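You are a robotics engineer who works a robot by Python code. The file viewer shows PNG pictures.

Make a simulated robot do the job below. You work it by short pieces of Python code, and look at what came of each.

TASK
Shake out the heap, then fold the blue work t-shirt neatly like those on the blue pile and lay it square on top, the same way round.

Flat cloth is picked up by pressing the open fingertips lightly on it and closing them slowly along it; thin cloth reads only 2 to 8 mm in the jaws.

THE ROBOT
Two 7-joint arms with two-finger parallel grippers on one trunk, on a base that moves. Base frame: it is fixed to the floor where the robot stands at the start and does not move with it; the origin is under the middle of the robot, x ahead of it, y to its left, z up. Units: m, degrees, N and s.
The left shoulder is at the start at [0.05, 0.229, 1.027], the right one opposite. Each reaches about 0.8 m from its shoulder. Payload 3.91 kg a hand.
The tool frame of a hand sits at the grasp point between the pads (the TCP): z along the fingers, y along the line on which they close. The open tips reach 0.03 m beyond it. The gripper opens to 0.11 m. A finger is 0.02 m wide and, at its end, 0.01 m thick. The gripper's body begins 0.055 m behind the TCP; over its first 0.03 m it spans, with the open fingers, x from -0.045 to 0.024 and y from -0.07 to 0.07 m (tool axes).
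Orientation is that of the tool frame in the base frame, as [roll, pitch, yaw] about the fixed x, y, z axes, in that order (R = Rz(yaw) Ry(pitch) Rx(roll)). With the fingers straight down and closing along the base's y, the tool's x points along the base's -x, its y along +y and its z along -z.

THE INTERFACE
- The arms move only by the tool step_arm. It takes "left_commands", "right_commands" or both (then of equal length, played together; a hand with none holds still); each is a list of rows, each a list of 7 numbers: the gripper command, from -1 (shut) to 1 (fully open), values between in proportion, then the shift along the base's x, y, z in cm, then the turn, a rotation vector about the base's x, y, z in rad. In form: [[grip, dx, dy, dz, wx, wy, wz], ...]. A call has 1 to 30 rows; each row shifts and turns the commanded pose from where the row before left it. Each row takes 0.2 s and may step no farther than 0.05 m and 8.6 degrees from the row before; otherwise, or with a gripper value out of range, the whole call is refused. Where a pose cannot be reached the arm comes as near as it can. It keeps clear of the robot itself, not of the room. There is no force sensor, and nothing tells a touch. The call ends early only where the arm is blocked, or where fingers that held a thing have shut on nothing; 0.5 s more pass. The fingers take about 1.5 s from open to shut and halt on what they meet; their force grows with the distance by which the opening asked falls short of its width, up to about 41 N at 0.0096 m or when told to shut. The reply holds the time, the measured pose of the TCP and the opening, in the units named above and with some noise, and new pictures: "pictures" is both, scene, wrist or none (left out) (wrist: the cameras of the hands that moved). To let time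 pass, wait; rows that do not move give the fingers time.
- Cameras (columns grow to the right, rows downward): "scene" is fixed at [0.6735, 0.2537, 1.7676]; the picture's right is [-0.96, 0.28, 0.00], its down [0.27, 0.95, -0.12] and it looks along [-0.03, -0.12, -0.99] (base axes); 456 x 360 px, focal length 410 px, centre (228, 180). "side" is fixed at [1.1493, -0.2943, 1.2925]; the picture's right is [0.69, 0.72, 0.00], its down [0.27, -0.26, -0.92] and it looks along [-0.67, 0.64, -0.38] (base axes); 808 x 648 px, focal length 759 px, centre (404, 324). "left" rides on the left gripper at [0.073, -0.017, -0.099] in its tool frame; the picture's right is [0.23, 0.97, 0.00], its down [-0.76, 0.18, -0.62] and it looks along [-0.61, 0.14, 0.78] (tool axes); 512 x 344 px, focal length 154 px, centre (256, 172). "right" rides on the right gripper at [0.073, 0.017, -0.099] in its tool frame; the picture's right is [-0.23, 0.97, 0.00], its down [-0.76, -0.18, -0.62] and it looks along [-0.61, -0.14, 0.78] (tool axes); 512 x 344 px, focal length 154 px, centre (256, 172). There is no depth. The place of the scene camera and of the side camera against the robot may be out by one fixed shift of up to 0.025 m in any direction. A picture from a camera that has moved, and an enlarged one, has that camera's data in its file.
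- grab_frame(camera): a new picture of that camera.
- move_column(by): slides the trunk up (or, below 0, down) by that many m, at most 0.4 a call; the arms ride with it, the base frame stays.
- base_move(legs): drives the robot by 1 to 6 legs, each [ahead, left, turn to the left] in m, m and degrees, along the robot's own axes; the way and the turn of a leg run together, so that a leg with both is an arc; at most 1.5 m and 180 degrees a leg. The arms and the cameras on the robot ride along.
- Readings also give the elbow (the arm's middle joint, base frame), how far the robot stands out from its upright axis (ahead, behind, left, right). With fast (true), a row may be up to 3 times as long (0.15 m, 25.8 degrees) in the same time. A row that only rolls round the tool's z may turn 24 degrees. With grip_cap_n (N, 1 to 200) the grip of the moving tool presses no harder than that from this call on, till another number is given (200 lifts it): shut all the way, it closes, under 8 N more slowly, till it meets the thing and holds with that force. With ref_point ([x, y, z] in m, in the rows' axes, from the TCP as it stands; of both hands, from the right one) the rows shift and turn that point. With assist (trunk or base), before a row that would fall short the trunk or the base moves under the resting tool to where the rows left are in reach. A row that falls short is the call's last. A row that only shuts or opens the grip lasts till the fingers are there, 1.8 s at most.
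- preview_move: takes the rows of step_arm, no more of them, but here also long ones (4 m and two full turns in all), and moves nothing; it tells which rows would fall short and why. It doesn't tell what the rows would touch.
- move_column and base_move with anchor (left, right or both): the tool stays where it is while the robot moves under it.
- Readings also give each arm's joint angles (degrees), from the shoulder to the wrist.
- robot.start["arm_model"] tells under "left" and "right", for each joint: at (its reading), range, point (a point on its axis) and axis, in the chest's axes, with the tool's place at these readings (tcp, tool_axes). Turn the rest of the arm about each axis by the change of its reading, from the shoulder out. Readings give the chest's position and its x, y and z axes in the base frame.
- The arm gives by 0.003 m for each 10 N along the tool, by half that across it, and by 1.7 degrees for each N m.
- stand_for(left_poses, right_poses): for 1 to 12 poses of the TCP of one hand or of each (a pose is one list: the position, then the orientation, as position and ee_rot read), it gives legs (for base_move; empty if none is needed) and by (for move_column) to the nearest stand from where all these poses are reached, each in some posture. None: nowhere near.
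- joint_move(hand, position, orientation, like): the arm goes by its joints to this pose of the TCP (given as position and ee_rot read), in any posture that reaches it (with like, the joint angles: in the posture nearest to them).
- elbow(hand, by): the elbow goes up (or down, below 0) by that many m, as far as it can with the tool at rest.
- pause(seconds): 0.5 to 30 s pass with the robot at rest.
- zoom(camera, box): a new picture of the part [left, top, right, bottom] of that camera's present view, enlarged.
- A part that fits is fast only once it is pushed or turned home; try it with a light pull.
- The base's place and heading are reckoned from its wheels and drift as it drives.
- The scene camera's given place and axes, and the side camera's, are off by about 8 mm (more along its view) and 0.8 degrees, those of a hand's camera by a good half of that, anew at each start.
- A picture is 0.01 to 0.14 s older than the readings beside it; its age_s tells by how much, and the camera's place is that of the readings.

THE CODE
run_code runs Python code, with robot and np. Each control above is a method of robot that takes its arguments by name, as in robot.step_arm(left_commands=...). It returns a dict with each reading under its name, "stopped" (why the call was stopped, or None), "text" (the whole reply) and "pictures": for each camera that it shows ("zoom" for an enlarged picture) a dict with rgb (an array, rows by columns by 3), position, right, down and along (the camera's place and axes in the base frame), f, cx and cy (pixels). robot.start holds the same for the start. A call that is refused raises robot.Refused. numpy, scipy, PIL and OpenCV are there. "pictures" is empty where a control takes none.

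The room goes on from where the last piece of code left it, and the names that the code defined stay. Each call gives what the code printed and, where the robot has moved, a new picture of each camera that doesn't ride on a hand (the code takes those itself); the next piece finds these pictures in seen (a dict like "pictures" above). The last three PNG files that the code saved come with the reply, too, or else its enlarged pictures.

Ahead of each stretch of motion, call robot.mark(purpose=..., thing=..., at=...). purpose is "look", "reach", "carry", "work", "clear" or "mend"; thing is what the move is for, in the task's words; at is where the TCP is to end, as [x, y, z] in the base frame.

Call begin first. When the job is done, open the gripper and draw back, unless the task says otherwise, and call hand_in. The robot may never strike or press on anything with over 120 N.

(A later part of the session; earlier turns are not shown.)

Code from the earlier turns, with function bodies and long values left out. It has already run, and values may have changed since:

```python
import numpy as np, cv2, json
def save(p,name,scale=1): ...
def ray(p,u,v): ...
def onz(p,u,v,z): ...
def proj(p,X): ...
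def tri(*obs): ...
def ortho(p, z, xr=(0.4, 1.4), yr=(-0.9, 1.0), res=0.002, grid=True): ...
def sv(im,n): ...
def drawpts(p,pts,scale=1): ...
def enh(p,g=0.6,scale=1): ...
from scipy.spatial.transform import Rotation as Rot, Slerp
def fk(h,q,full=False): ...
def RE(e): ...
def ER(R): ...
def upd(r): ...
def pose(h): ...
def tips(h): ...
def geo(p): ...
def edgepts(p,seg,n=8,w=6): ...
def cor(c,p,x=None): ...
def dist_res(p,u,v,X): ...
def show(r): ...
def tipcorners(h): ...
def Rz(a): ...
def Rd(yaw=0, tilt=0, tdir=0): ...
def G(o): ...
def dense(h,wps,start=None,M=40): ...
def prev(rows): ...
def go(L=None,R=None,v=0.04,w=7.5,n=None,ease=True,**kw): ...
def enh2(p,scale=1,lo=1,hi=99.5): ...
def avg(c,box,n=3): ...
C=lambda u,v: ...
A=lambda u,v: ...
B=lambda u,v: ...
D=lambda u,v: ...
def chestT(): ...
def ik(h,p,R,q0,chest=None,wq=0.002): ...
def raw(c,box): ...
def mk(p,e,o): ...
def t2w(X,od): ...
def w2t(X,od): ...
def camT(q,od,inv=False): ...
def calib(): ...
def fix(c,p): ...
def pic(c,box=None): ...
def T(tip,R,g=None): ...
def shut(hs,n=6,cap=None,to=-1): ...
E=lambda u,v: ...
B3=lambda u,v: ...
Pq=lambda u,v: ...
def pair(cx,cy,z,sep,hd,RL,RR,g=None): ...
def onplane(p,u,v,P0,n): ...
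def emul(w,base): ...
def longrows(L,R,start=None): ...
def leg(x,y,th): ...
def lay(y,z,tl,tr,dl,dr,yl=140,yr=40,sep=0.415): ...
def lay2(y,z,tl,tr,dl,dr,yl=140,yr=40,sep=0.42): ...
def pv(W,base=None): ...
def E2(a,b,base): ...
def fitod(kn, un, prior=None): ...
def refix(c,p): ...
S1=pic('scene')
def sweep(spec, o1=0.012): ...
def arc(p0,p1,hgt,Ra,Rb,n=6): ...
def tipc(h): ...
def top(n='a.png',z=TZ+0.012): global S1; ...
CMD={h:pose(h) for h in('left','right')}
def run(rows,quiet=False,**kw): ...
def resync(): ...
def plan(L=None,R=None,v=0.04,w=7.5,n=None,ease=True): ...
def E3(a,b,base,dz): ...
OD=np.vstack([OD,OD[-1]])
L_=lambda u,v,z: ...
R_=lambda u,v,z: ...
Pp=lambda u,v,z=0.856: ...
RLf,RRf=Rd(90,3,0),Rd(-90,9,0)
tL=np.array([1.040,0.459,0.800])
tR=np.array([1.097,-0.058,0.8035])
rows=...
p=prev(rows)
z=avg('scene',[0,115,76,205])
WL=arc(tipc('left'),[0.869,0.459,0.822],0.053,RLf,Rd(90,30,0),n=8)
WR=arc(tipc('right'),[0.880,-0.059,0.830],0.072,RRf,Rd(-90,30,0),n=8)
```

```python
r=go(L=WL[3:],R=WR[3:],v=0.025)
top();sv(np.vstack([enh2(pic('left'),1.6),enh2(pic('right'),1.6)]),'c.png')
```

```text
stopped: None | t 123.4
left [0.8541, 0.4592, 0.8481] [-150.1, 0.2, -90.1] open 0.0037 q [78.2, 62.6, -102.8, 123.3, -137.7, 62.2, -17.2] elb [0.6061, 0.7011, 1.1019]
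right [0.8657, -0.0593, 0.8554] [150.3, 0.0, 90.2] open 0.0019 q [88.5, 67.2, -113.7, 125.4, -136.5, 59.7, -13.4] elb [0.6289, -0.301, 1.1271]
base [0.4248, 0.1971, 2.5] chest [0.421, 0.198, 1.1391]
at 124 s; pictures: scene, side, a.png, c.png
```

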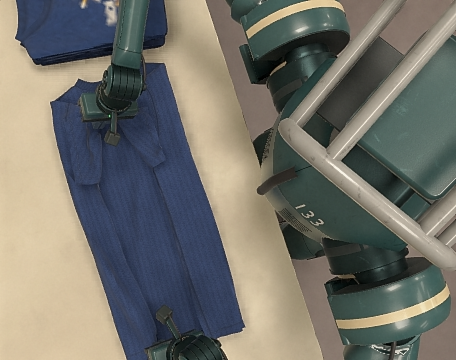

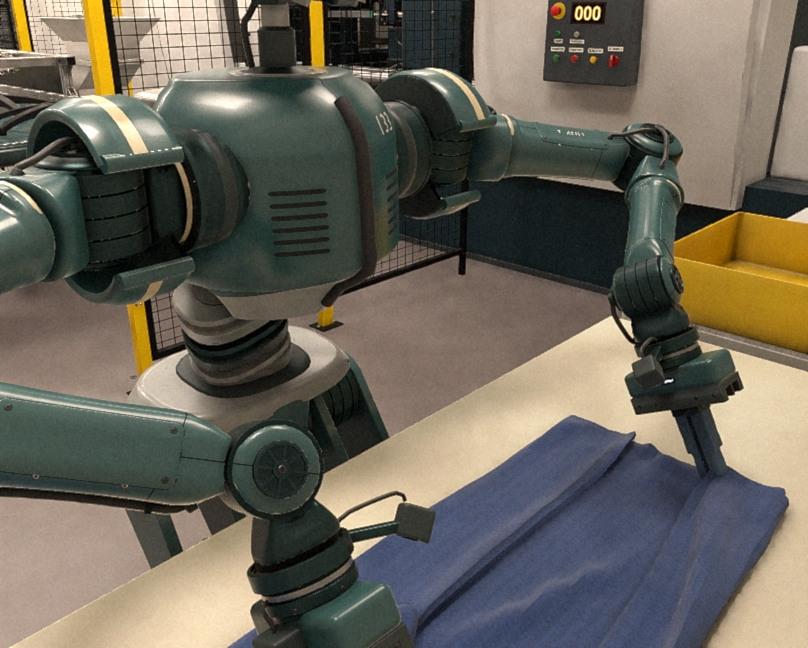

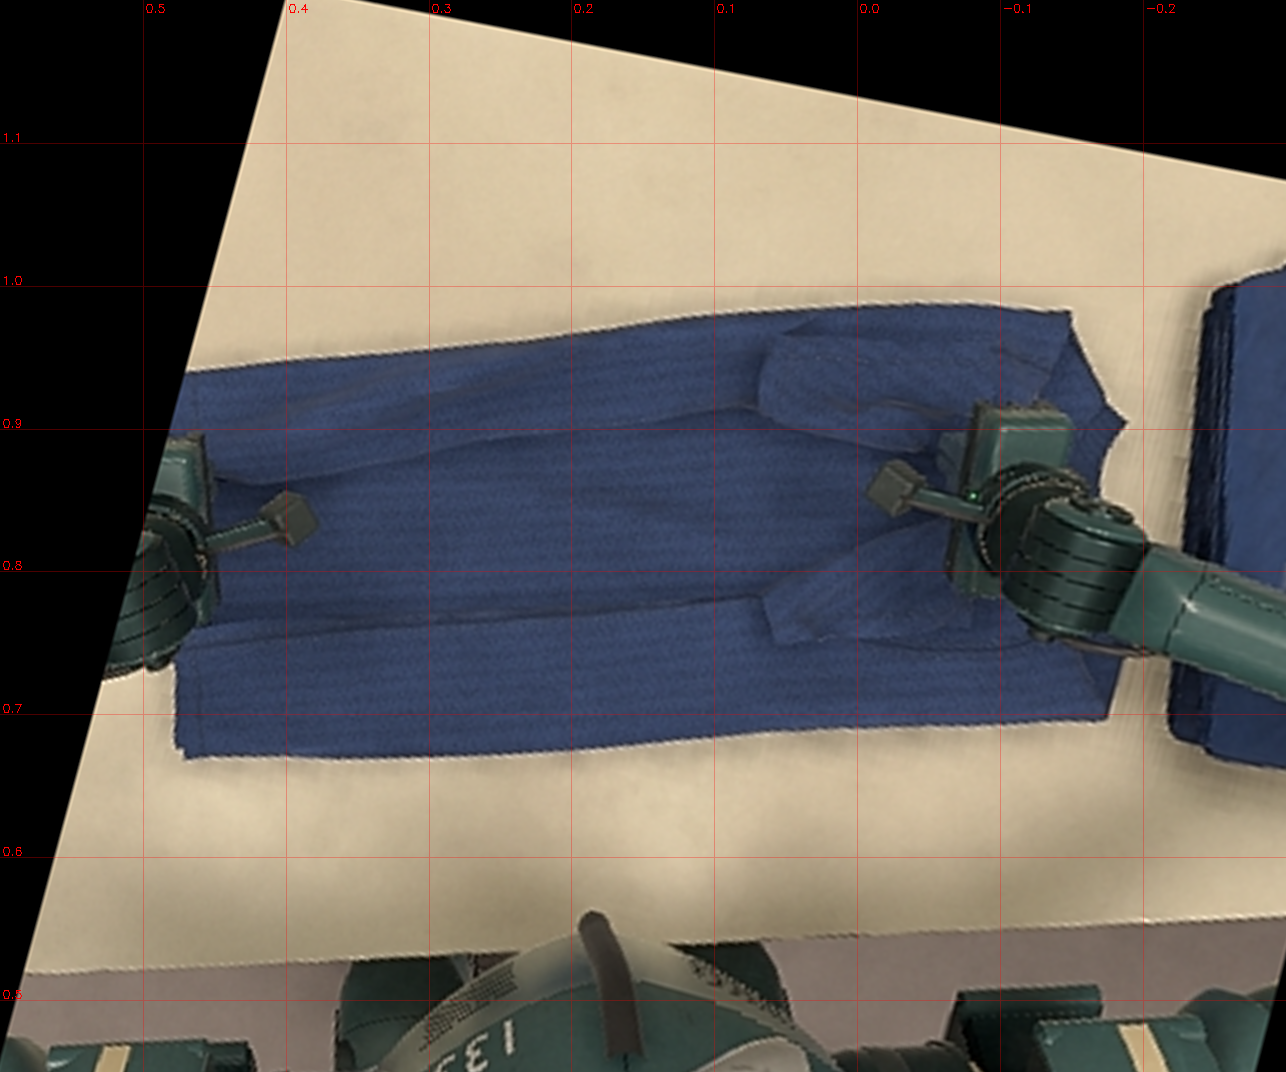

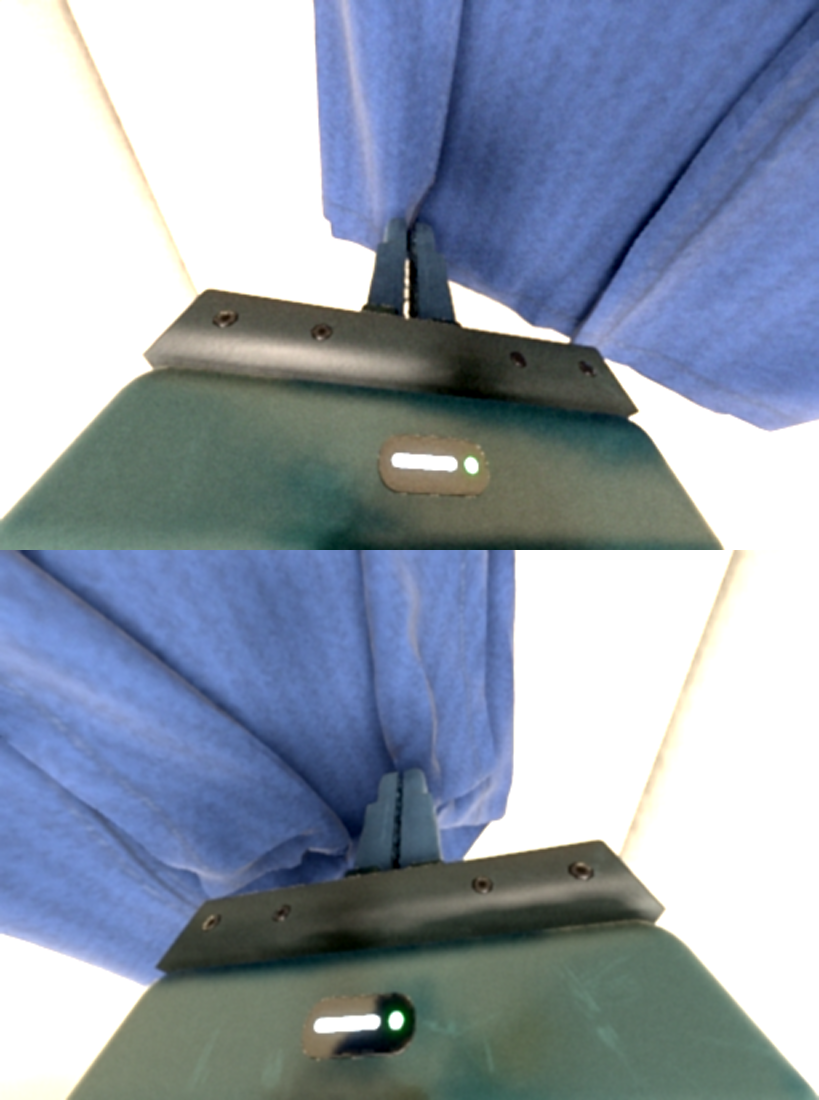

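```python
pR,RR=CMD['right']
robot.mark(purpose='work',thing='blue work t-shirt: fold the far side onto the back',at=(pR+[-0.033,-0.002,0.005]).tolist())
r=go(R=[(pR+[-0.033,-0.002,0.005],RR)],v=0.012)
top();sv(np.vstack([enh2(pic('left'),1.6),enh2(pic('right'),1.6)]),'c.png')
```

```text
stopped: None | t 124.8
left [0.8542, 0.4591, 0.848] [-150.2, 0.2, -90.1] open 0.0037 q [78.2, 62.5, -102.8, 123.3, -137.6, 62.2, -17.2] elb [0.6061, 0.7011, 1.1019]
right [0.8324, -0.0618, 0.8603] [150.3, 0.0, 90.2] open 0.0019 q [87.6, 71.8, -113.8, 132.3, -139.5, 62.2, -11.7] elb [0.606, -0.3131, 1.1258]
base [0.4248, 0.1971, 2.5] chest [0.4211, 0.198, 1.1391]
at 125 s; pictures: scene, side, a.png, c.png
```

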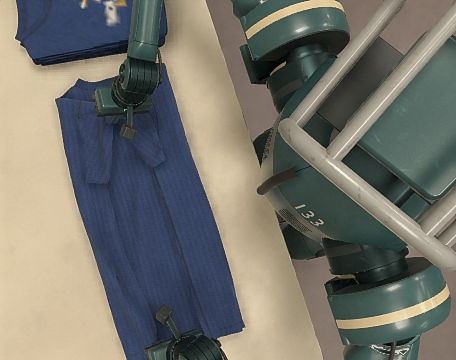

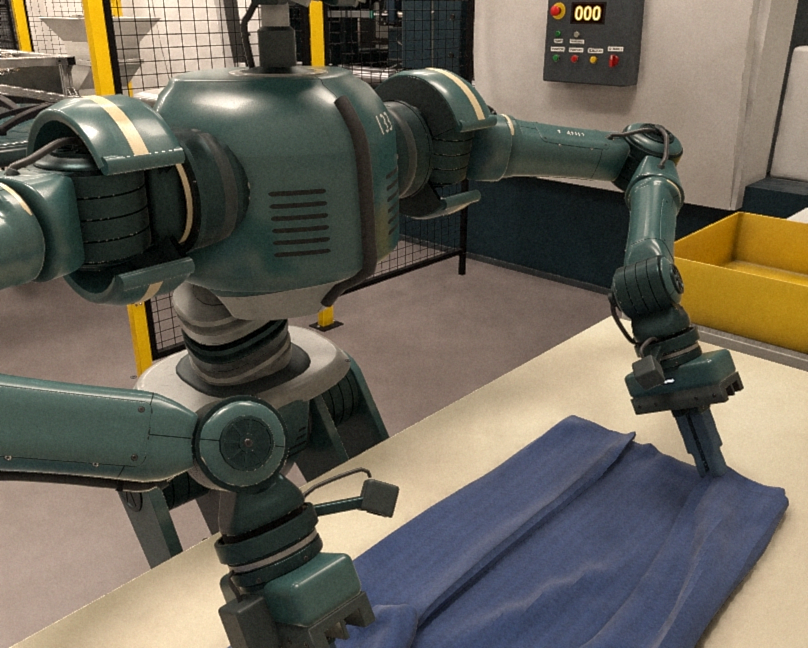

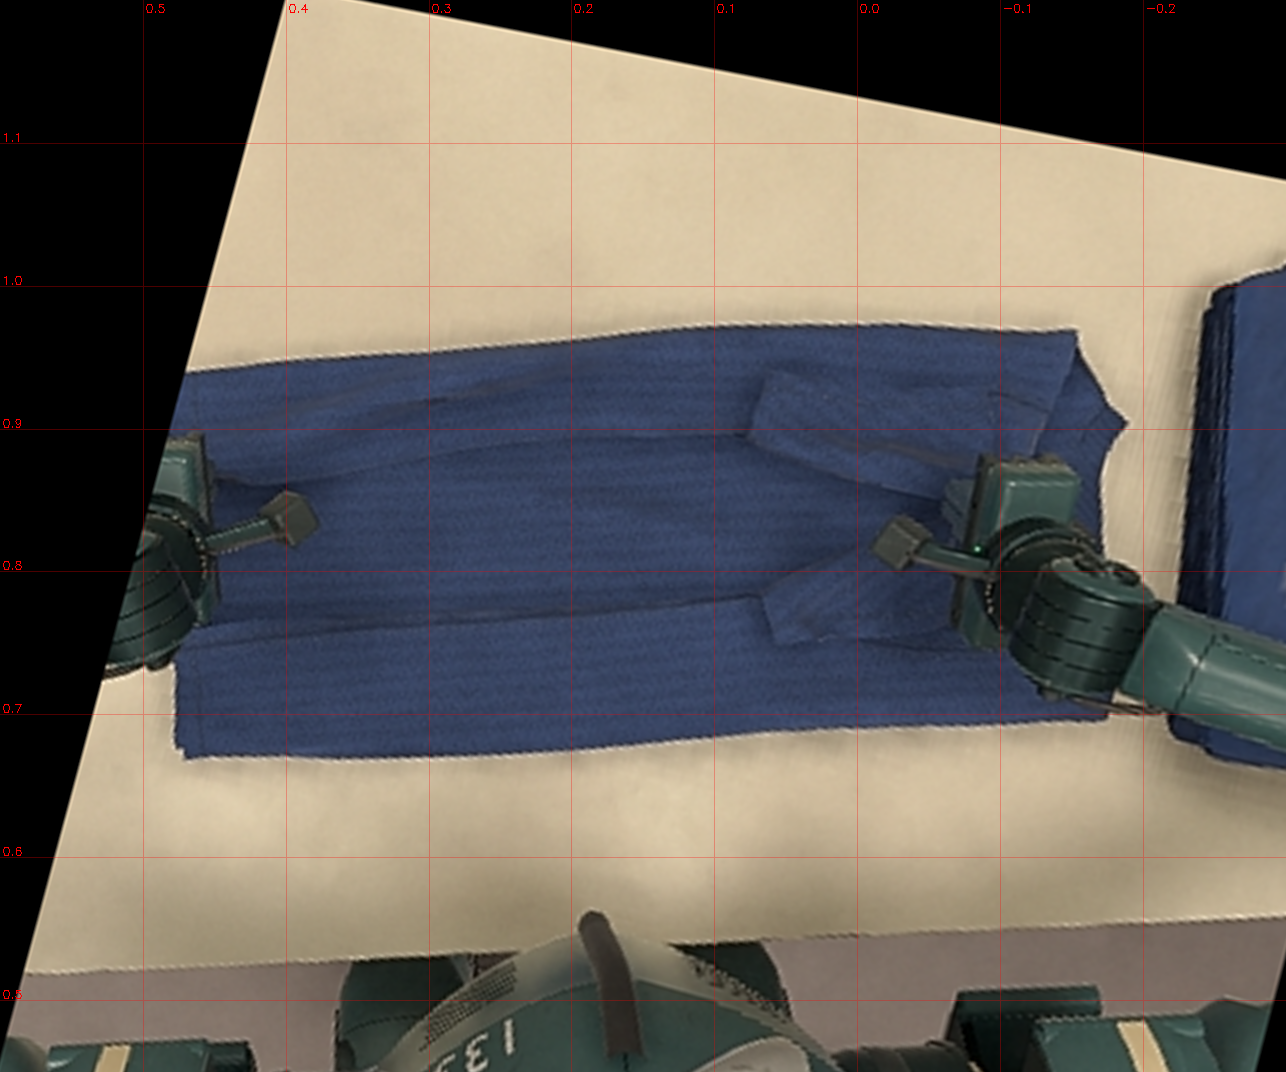

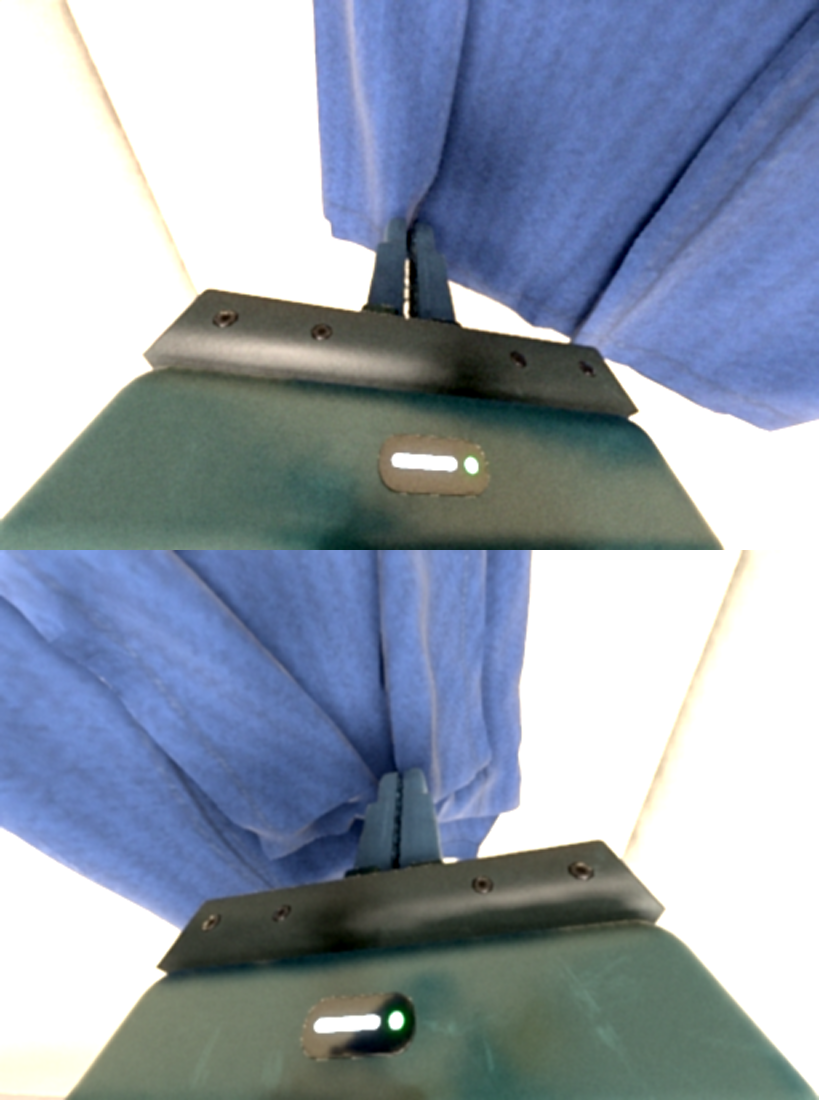

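```python
def HP(y,z,tl=0,dl=0,xl=0.700,xr=0.920,g=None,ax=2.0,leanL=15,leanR=3):
    # both hands across the strip; tl: lean of the fingers toward +y (degrees)
    Ry=Rot.from_euler('x',tl,degrees=True).as_matrix();Z=Rz(ax)
    return T([xl,y,z],Z@Ry@Rd(180,leanL,0),g),T([xr,y+dl,z],Z@Ry@Rd(0,leanR,0),g)
pL,RL=pose('left');pR,RR=pose('right')
up=((pL+[-0.02,0,0.05],RL,G(0.03)),(pR+[-0.015,0,0.05],RR,G(0.03)))
md=((np.array([0.80,0.42,0.94]),Rd(130,15,0),None),(np.array([0.92,0.12,0.94]),Rd(-50,10,0),None))
for B5,B6 in(((0.36,0.31,20),(0.37,0.07,20)),((0.35,0.30,28),(0.36,0.06,28)),((0.38,0.33,12),(0.39,0.08,12))):
    print(B5)
    W=[up,md,E2(*HP(0.46,0.88),B5),E2(*HP(0.465,0.80,-6),B5),E2(*HP(0.51,0.83,-6),B5),E2(*HP(0.33,1.05,0),B5),
       E2(*HP(0.0,1.0,5,xl=0.72,xr=0.94),B6),E2(*HP(-0.09,0.81,8,xl=0.72,xr=0.94),B6),E2(*HP(0.10,1.18,0,xl=0.72,xr=0.94),B6)]
    pv(W)
```

```text
(0.36, 0.31, 20)
left hand would fall short: row 8, 9 (row 8: joint 2 at its end (1 is at the shoulder); short by 0.17 m and 3.0 degrees; another posture of the arm reaches the last pose; with assist the robot looks for a place from which the rows are in reach)
(0.35, 0.3, 28)
left hand would fall short: row 7, 8, 9 (row 7: joint 2 at its end (1 is at the shoulder); short by 0.011 m and 1.0 degrees; another posture of the arm reaches the last pose; with assist the robot looks for a place from which the rows are in reach)
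(0.38, 0.33, 12)
left hand would fall short: row 8, 9 (row 8: joint 2 at its end (1 is at the shoulder); short by 0.114 m and 1.0 degrees; another posture of the arm reaches the last pose; with assist the robot looks for a place from which the rows are in reach)
at 125 s; pictures: scene, side
```

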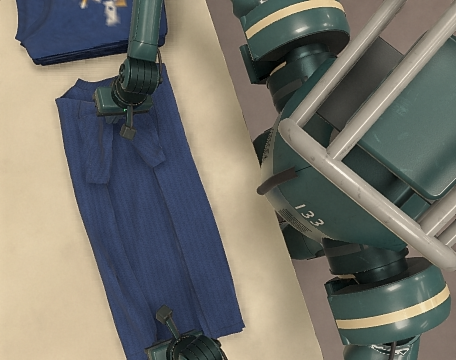

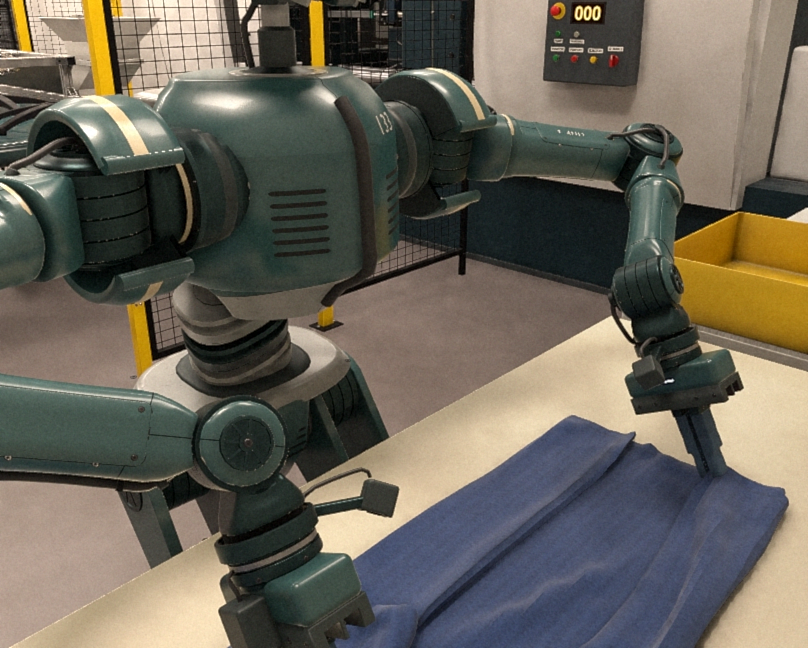

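```python
def seq(B5,B6):
    return [up,md,E2(*HP(0.46,0.88),B5),E2(*HP(0.465,0.80,-6),B5),E2(*HP(0.51,0.83,-6),B5),E2(*HP(0.36,1.03,0),B5),
       E2(*HP(-0.03,0.95,5,xl=0.72,xr=0.94),B6),E2(*HP(-0.115,0.81,8,xl=0.72,xr=0.94),B6),E2(*HP(0.10,1.18,0,xl=0.72,xr=0.94),B6)]
for th,bx,y5,y6 in((12,0.38,0.33,0.0),(12,0.38,0.31,-0.02),(5,0.40,0.36,0.03),(5,0.40,0.34,0.0),(20,0.36,0.29,-0.04),(20,0.37,0.27,-0.04),(28,0.35,0.24,-0.08)):
    print(th,bx,y5,y6,end=': ');pv(seq((bx,y5,th),(bx+0.012,y6,th)))
```

```text
12 0.38 0.33 0.0: every row is in reach
12 0.38 0.31 -0.02: right hand would fall short: row 5 (row 5: joint 2 at its end (1 is at the shoulder); short by 0.022 m and 0.0 degrees; another posture of the arm reaches the last pose; with assist the robot looks for a place from which the rows are in reach)
5 0.4 0.36 0.03: every row is in reach
5 0.4 0.34 0.0: right hand would fall short: row 5, 9 (row 5: joint 2 at its end (1 is at the shoulder); short by 0.019 m and 0.0 degrees; the last pose is in reach with the trunk moved by 0.05 m; with assist the robot looks for a place from which the rows are in reach)
20 0.36 0.29 -0.04: right hand would fall short: row 5 (row 5: the arm is stretched; short by 0.014 m and 0.0 degrees; another posture of the arm reaches the last pose; with assist the robot looks for a place from which the rows are in reach)
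20 0.37 0.27 -0.04: right hand would fall short: row 5 (row 5: joint 2 at its end (1 is at the shoulder); short by 0.028 m and 0.0 degrees; another posture of the arm reaches the last pose; with assist the robot looks for a place from which the rows are in reach)
28 0.35 0.24 -0.08: right hand would fall short: row 5 (row 5: the arm is stretched; short by 0.037 m and 0.0 degrees; another posture of the arm reaches the last pose; with assist the robot looks for a place from which the rows are in reach)
at 125 s; pictures: scene, side
```

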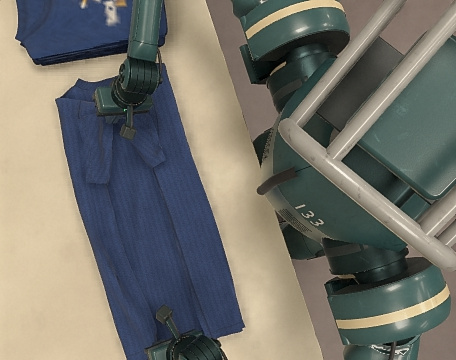

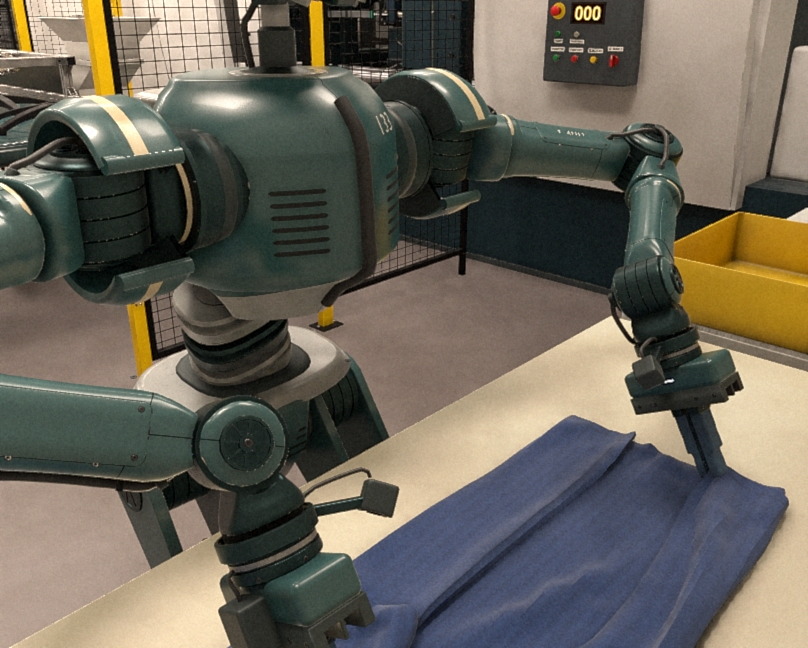

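```python
B5=(0.385,0.36,8)
hv=E2(*HP(0.455,0.885,-4,xl=0.695,xr=0.915,g=G(0.042)),B5);print(hv[0][0],hv[1][0])
up=((pL+[-0.015,0,0.05],RL,G(0.028)),(pR+[-0.01,0,0.05],RR,G(0.028)))
md=((np.array([0.79,0.38,0.93]),Rd(130,18,0),G(0.035)),(np.array([0.90,0.06,0.93]),Rd(-55,15,0),G(0.035)))
if pv([up,md,hv]):
    robot.mark(purpose='clear',thing='far side of the blue work t-shirt',at=up[0][0].tolist())
    r=run({h:[[G(0.02),-0.55,0,0.0,0,0,0],[G(0.022),-0.3,0,0.3,0,0,0]] for h in('left','right')},quiet=True)
    robot.mark(purpose='reach',thing='hem of the blue work t-shirt',at=[0.69,0.455,0.915])
    rows=plan(L=[up[0],md[0],hv[0]],R=[up[1],md[1],hv[1]],v=0.04);p=prev(rows)
    if 'every row' in p['text']:
        r=run(rows);top('b.png');S2=S1;SS2=pic('side')
        r=upd(robot.base_move(legs=[leg(*B5)]));show(r);resync();EP=4;OD=np.vstack([OD,OD[-1]])
        top();zl=pic('left');zr=pic('right');sv(np.vstack([enh2(zl,2),enh2(zr,2)]),'c.png')
```

```text
[0.7349 0.2644 0.9139] [0.96   0.243  0.9149]
every row is in reach
every row is in reach
stopped: None | t 129.6
left [0.7344, 0.2646, 0.9141] [175.7, -14.6, -2.4] open 0.0422 q [76.6, 30.1, -87.6, 134.5, -116.5, 92.8, 97.3] elb [0.726, 0.578, 1.0748]
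right [0.9605, 0.2437, 0.9139] [-175.9, 2.9, 176.4] open 0.0415 q [92.5, -0.9, -102.4, 58.3, -85.7, 83.2, -115.0] elb [0.789, 0.0091, 1.1481]
base [0.4248, 0.1971, 2.5] chest [0.4211, 0.198, 1.1393]
stopped: None | t 131.8
left [0.6875, 0.454, 0.9144] [175.7, -14.6, 2.8] open 0.0422 q [76.6, 30.1, -87.6, 134.5, -116.5, 92.7, 97.2] elb [0.651, 0.7657, 1.0749]
right [0.914, 0.4532, 0.9143] [-176.0, 3.0, -178.5] open 0.0415 q [92.6, -0.8, -102.4, 58.5, -85.7, 83.1, -114.8] elb [0.7649, 0.204, 1.149]
base [0.3825, 0.3597, 7.8] chest [0.3813, 0.3588, 1.1391]
at 132 s; pictures: scene, side, b.png, a.png, c.png
```

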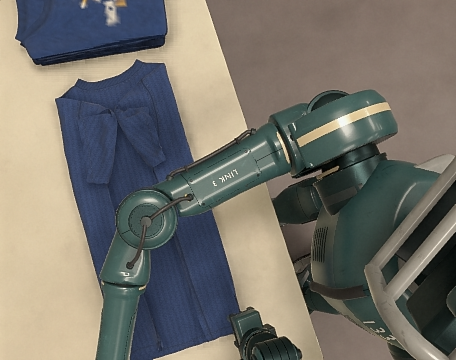

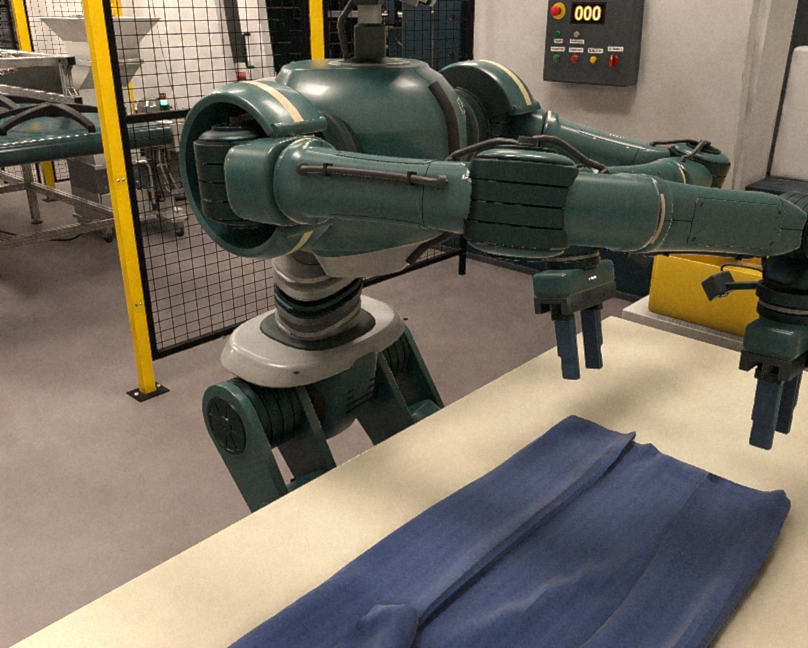

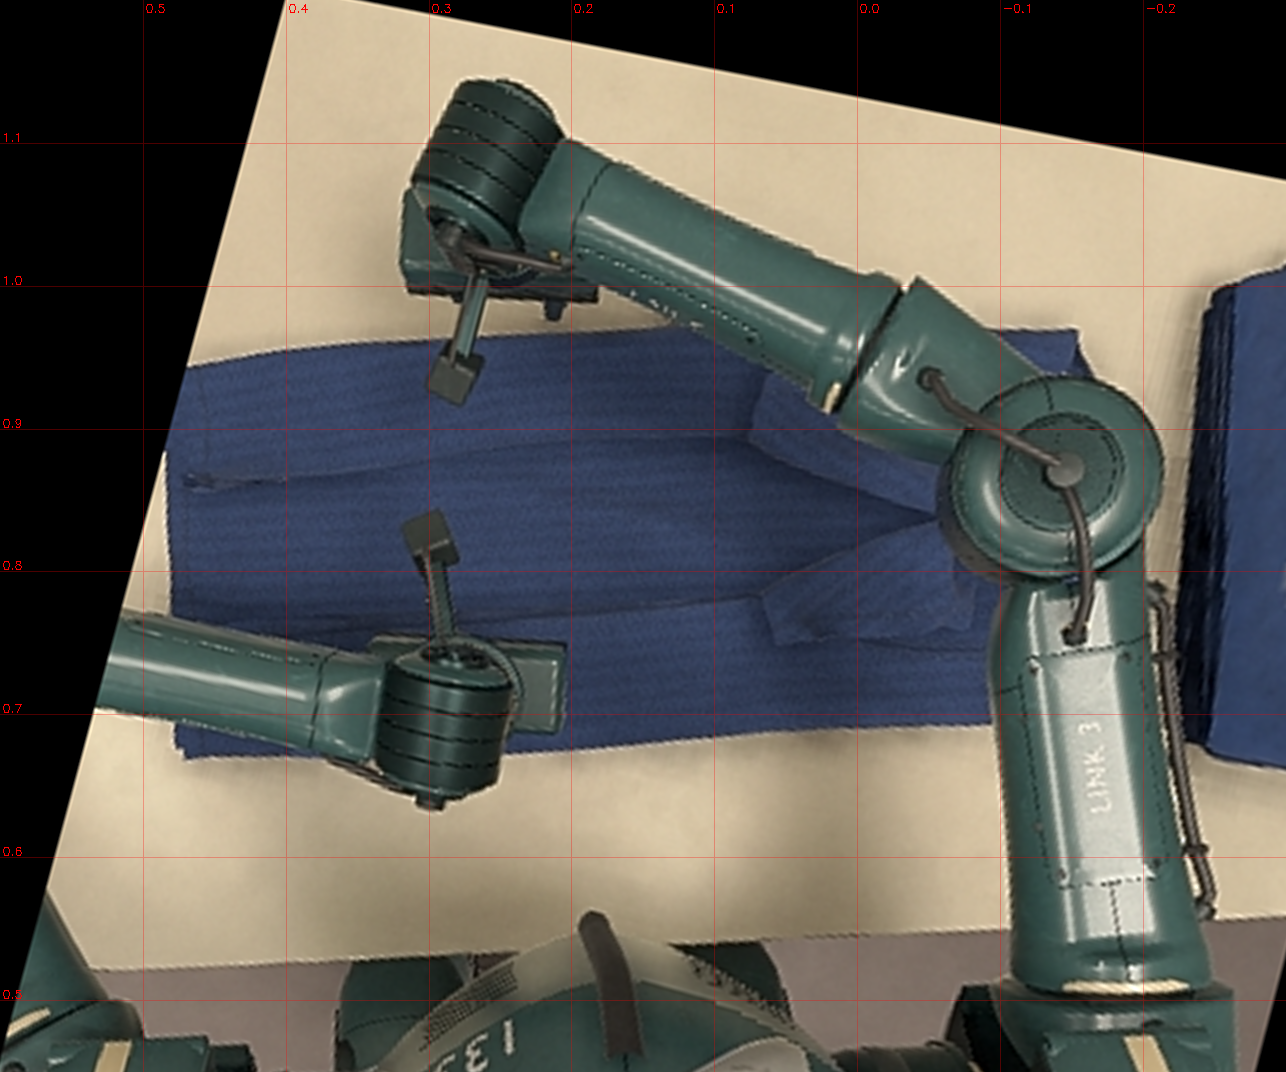

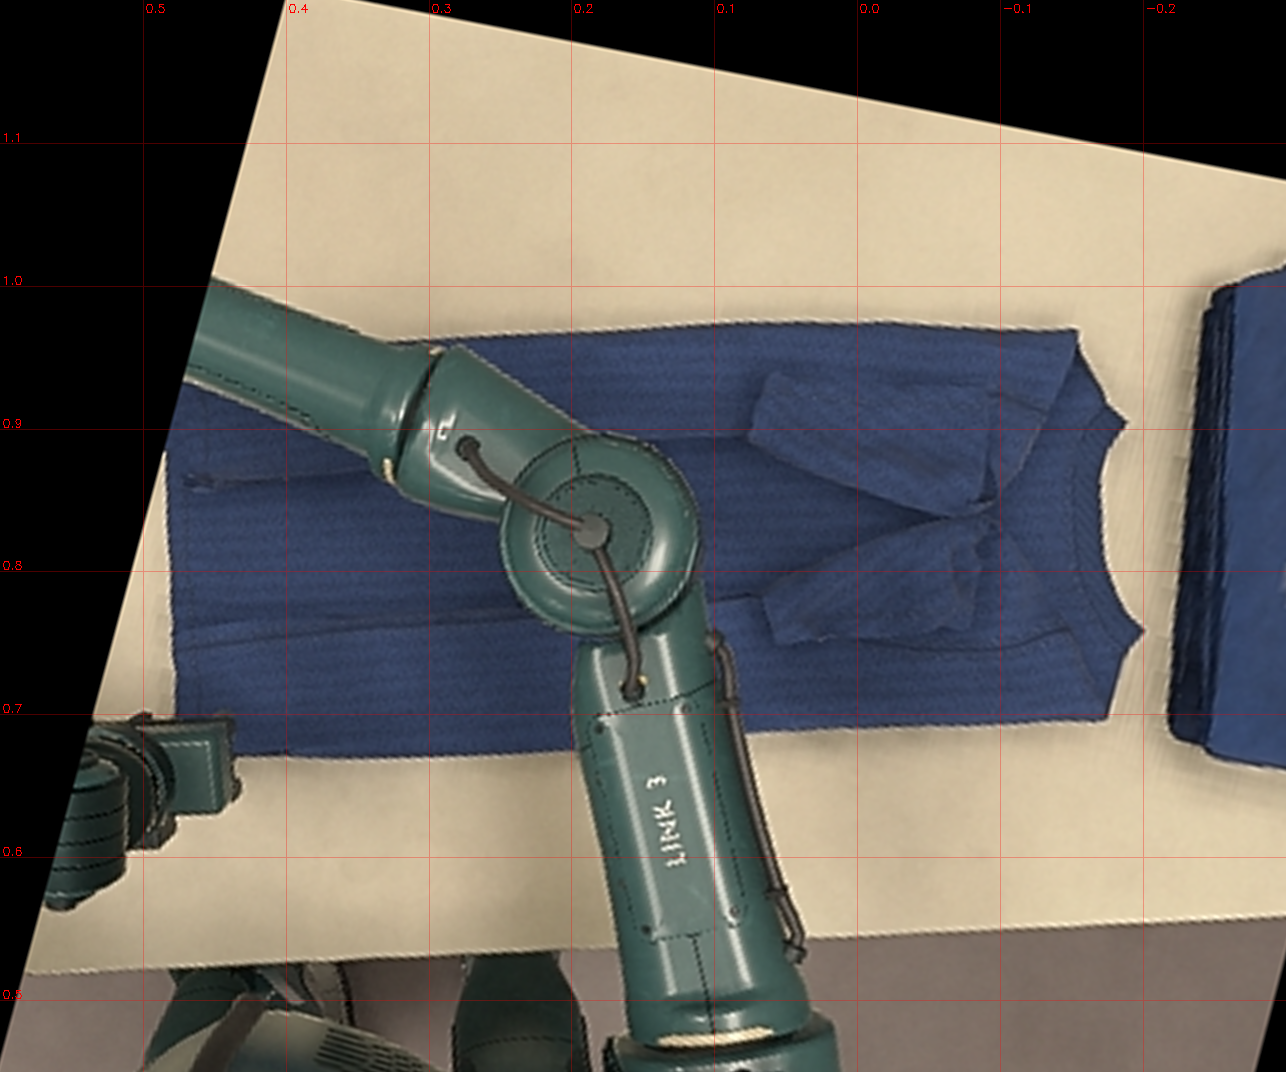

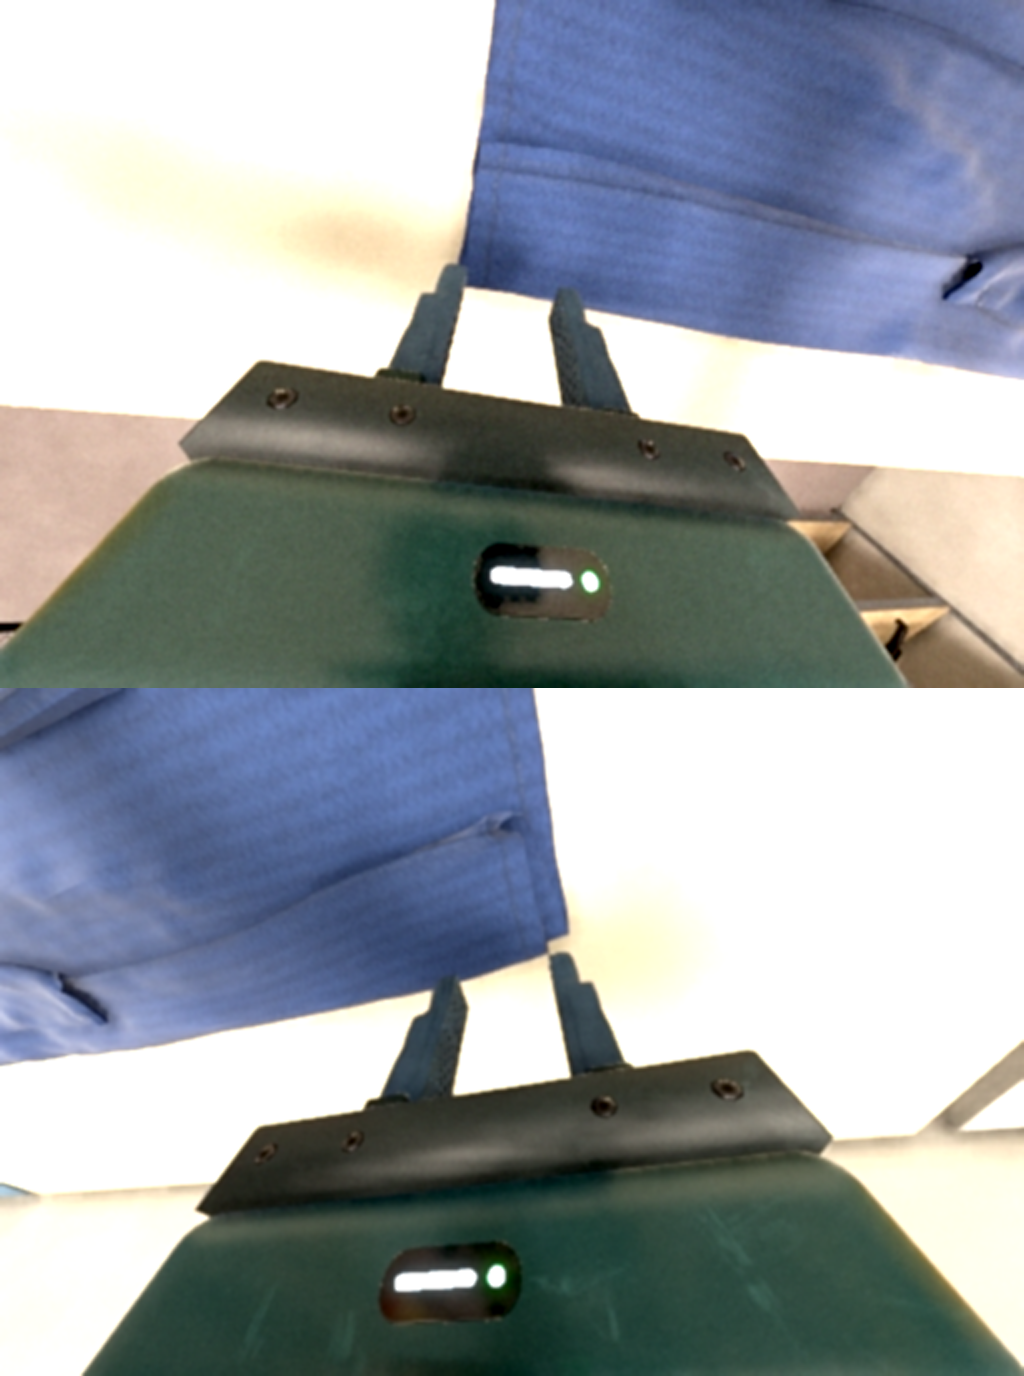

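```python
k1=pic('side',[530,320,650,416]);k2=pic('side',[700,380,808,466])
tp=[(t,'') for h in('left','right') for t in tips(h)]
sv(np.hstack([drawpts(k1,tp),drawpts(k2,tp)]),'a.png')
for z in(0.803,0.812):
    print(z,'L hem',onz(zl,467/2,230/2,z),onz(zl,481/2,143/2,z),'side',onz(zl,500/2,293/2,z))
    print(z,'R body hem',onz(zr,565/2,212/2,z),'flap hem',onz(zr,543/2,212/2,z),'corner',onz(zr,568/2,247/2,z),onz(zr,548/2,267/2,z))
```

```text
0.803 L hem [0.7143 0.4768 0.803 ] [0.7658 0.4782 0.803 ] side [0.6765 0.4445 0.803 ]
0.803 R body hem [0.9118 0.4846 0.803 ] flap hem [0.9092 0.4706 0.803 ] corner [0.9361 0.4844 0.803 ] [0.949  0.4687 0.803 ]
0.812 L hem [0.7151 0.477  0.812 ] [0.7645 0.4783 0.812 ] side [0.6788 0.4459 0.812 ]
0.812 R body hem [0.9086 0.4842 0.812 ] flap hem [0.906  0.4709 0.812 ] corner [0.9318 0.4841 0.812 ] [0.9441 0.469  0.812 ]
at 132 s; pictures: a.png
```

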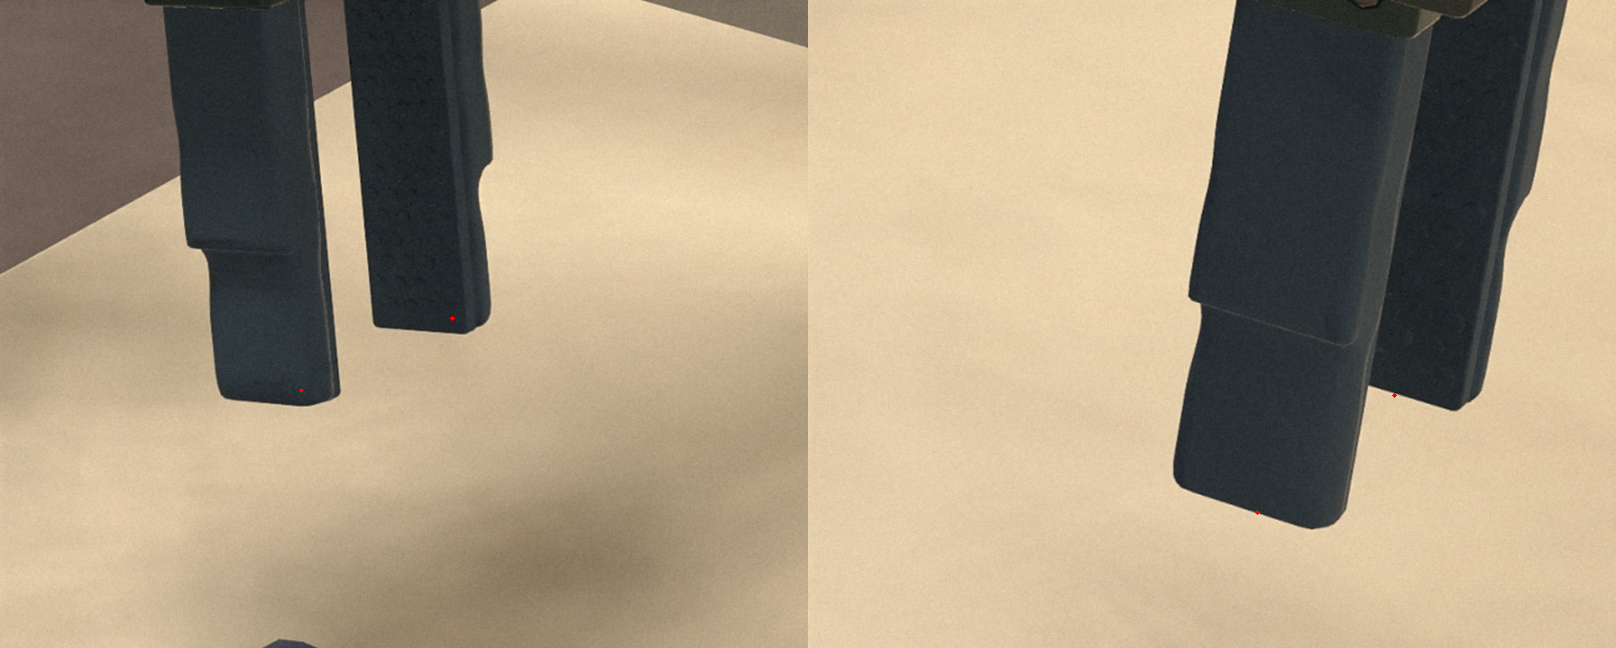

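```python
a,b=HP(0.471,0.8015,-5,0.002,xl=0.712,xr=0.912,leanL=9,leanR=3,ax=1.5);b=(b[0]+[0,0,-0.004],b[1],None)
robot.mark(purpose='reach',thing='hem of the blue work t-shirt',at=a[0].tolist())
rows=plan(L=[(a[0]+[0,0,0.035],a[1],G(0.042)),a],R=[(b[0]+[0,0,0.035],b[1],G(0.046)),b],v=0.022)
p=prev(rows)
if 'every row' in p['text']:
    r=run(rows);print(CMD['left'][0],CMD['right'][0])
    a_=np.hstack([enh2(pic('left',[190,80,330,190]),1.3),enh2(pic('right',[180,80,320,190]),1.3)])
    r=run(sweep({'left':(0.042,[0.02,-1,0]),'right':(0.046,[0.02,-1,0])}))
    b_=np.hstack([enh2(pic('left',[190,80,330,190]),1.3),enh2(pic('right',[180,80,320,190]),1.3)]);sv(np.vstack([a_,b_]),'a.png')
    sv(enh2(pic('side',[540,370,808,560]),1.5),'b.png')
```

```text
every row is in reach
stopped: None | t 133.3
left [0.7071, 0.4741, 0.8341] [175.0, -9.5, 2.3] open 0.0422 q [68.0, 34.8, -92.7, 125.0, -122.6, 82.3, 86.0] elb [0.6229, 0.7849, 1.039]
right [0.9097, 0.4766, 0.8292] [-174.9, 3.1, -178.3] open 0.045 q [83.1, -8.9, -106.4, 46.2, -89.5, 77.3, -117.4] elb [0.75, 0.2451, 1.097]
base [0.3824, 0.3601, 7.8] chest [0.3803, 0.3592, 1.1396]
[0.7072 0.4735 0.831 ] [0.9104 0.4756 0.8273]
stopped: None | t 134.5
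left [0.707, 0.4554, 0.8347] [174.6, -9.4, 2.2] open 0.0047 q [67.7, 31.2, -92.4, 123.6, -122.7, 83.3, 87.7] elb [0.6332, 0.7688, 1.0342]
right [0.91, 0.457, 0.8299] [-175.1, 3.2, -178.2] open 0.0043 q [84.1, -4.1, -106.7, 52.8, -90.0, 76.5, -115.7] elb [0.7589, 0.2209, 1.102]
base [0.3824, 0.3601, 7.8] chest [0.3802, 0.3594, 1.1393]
at 135 s; pictures: scene, side, a.png, b.png
```

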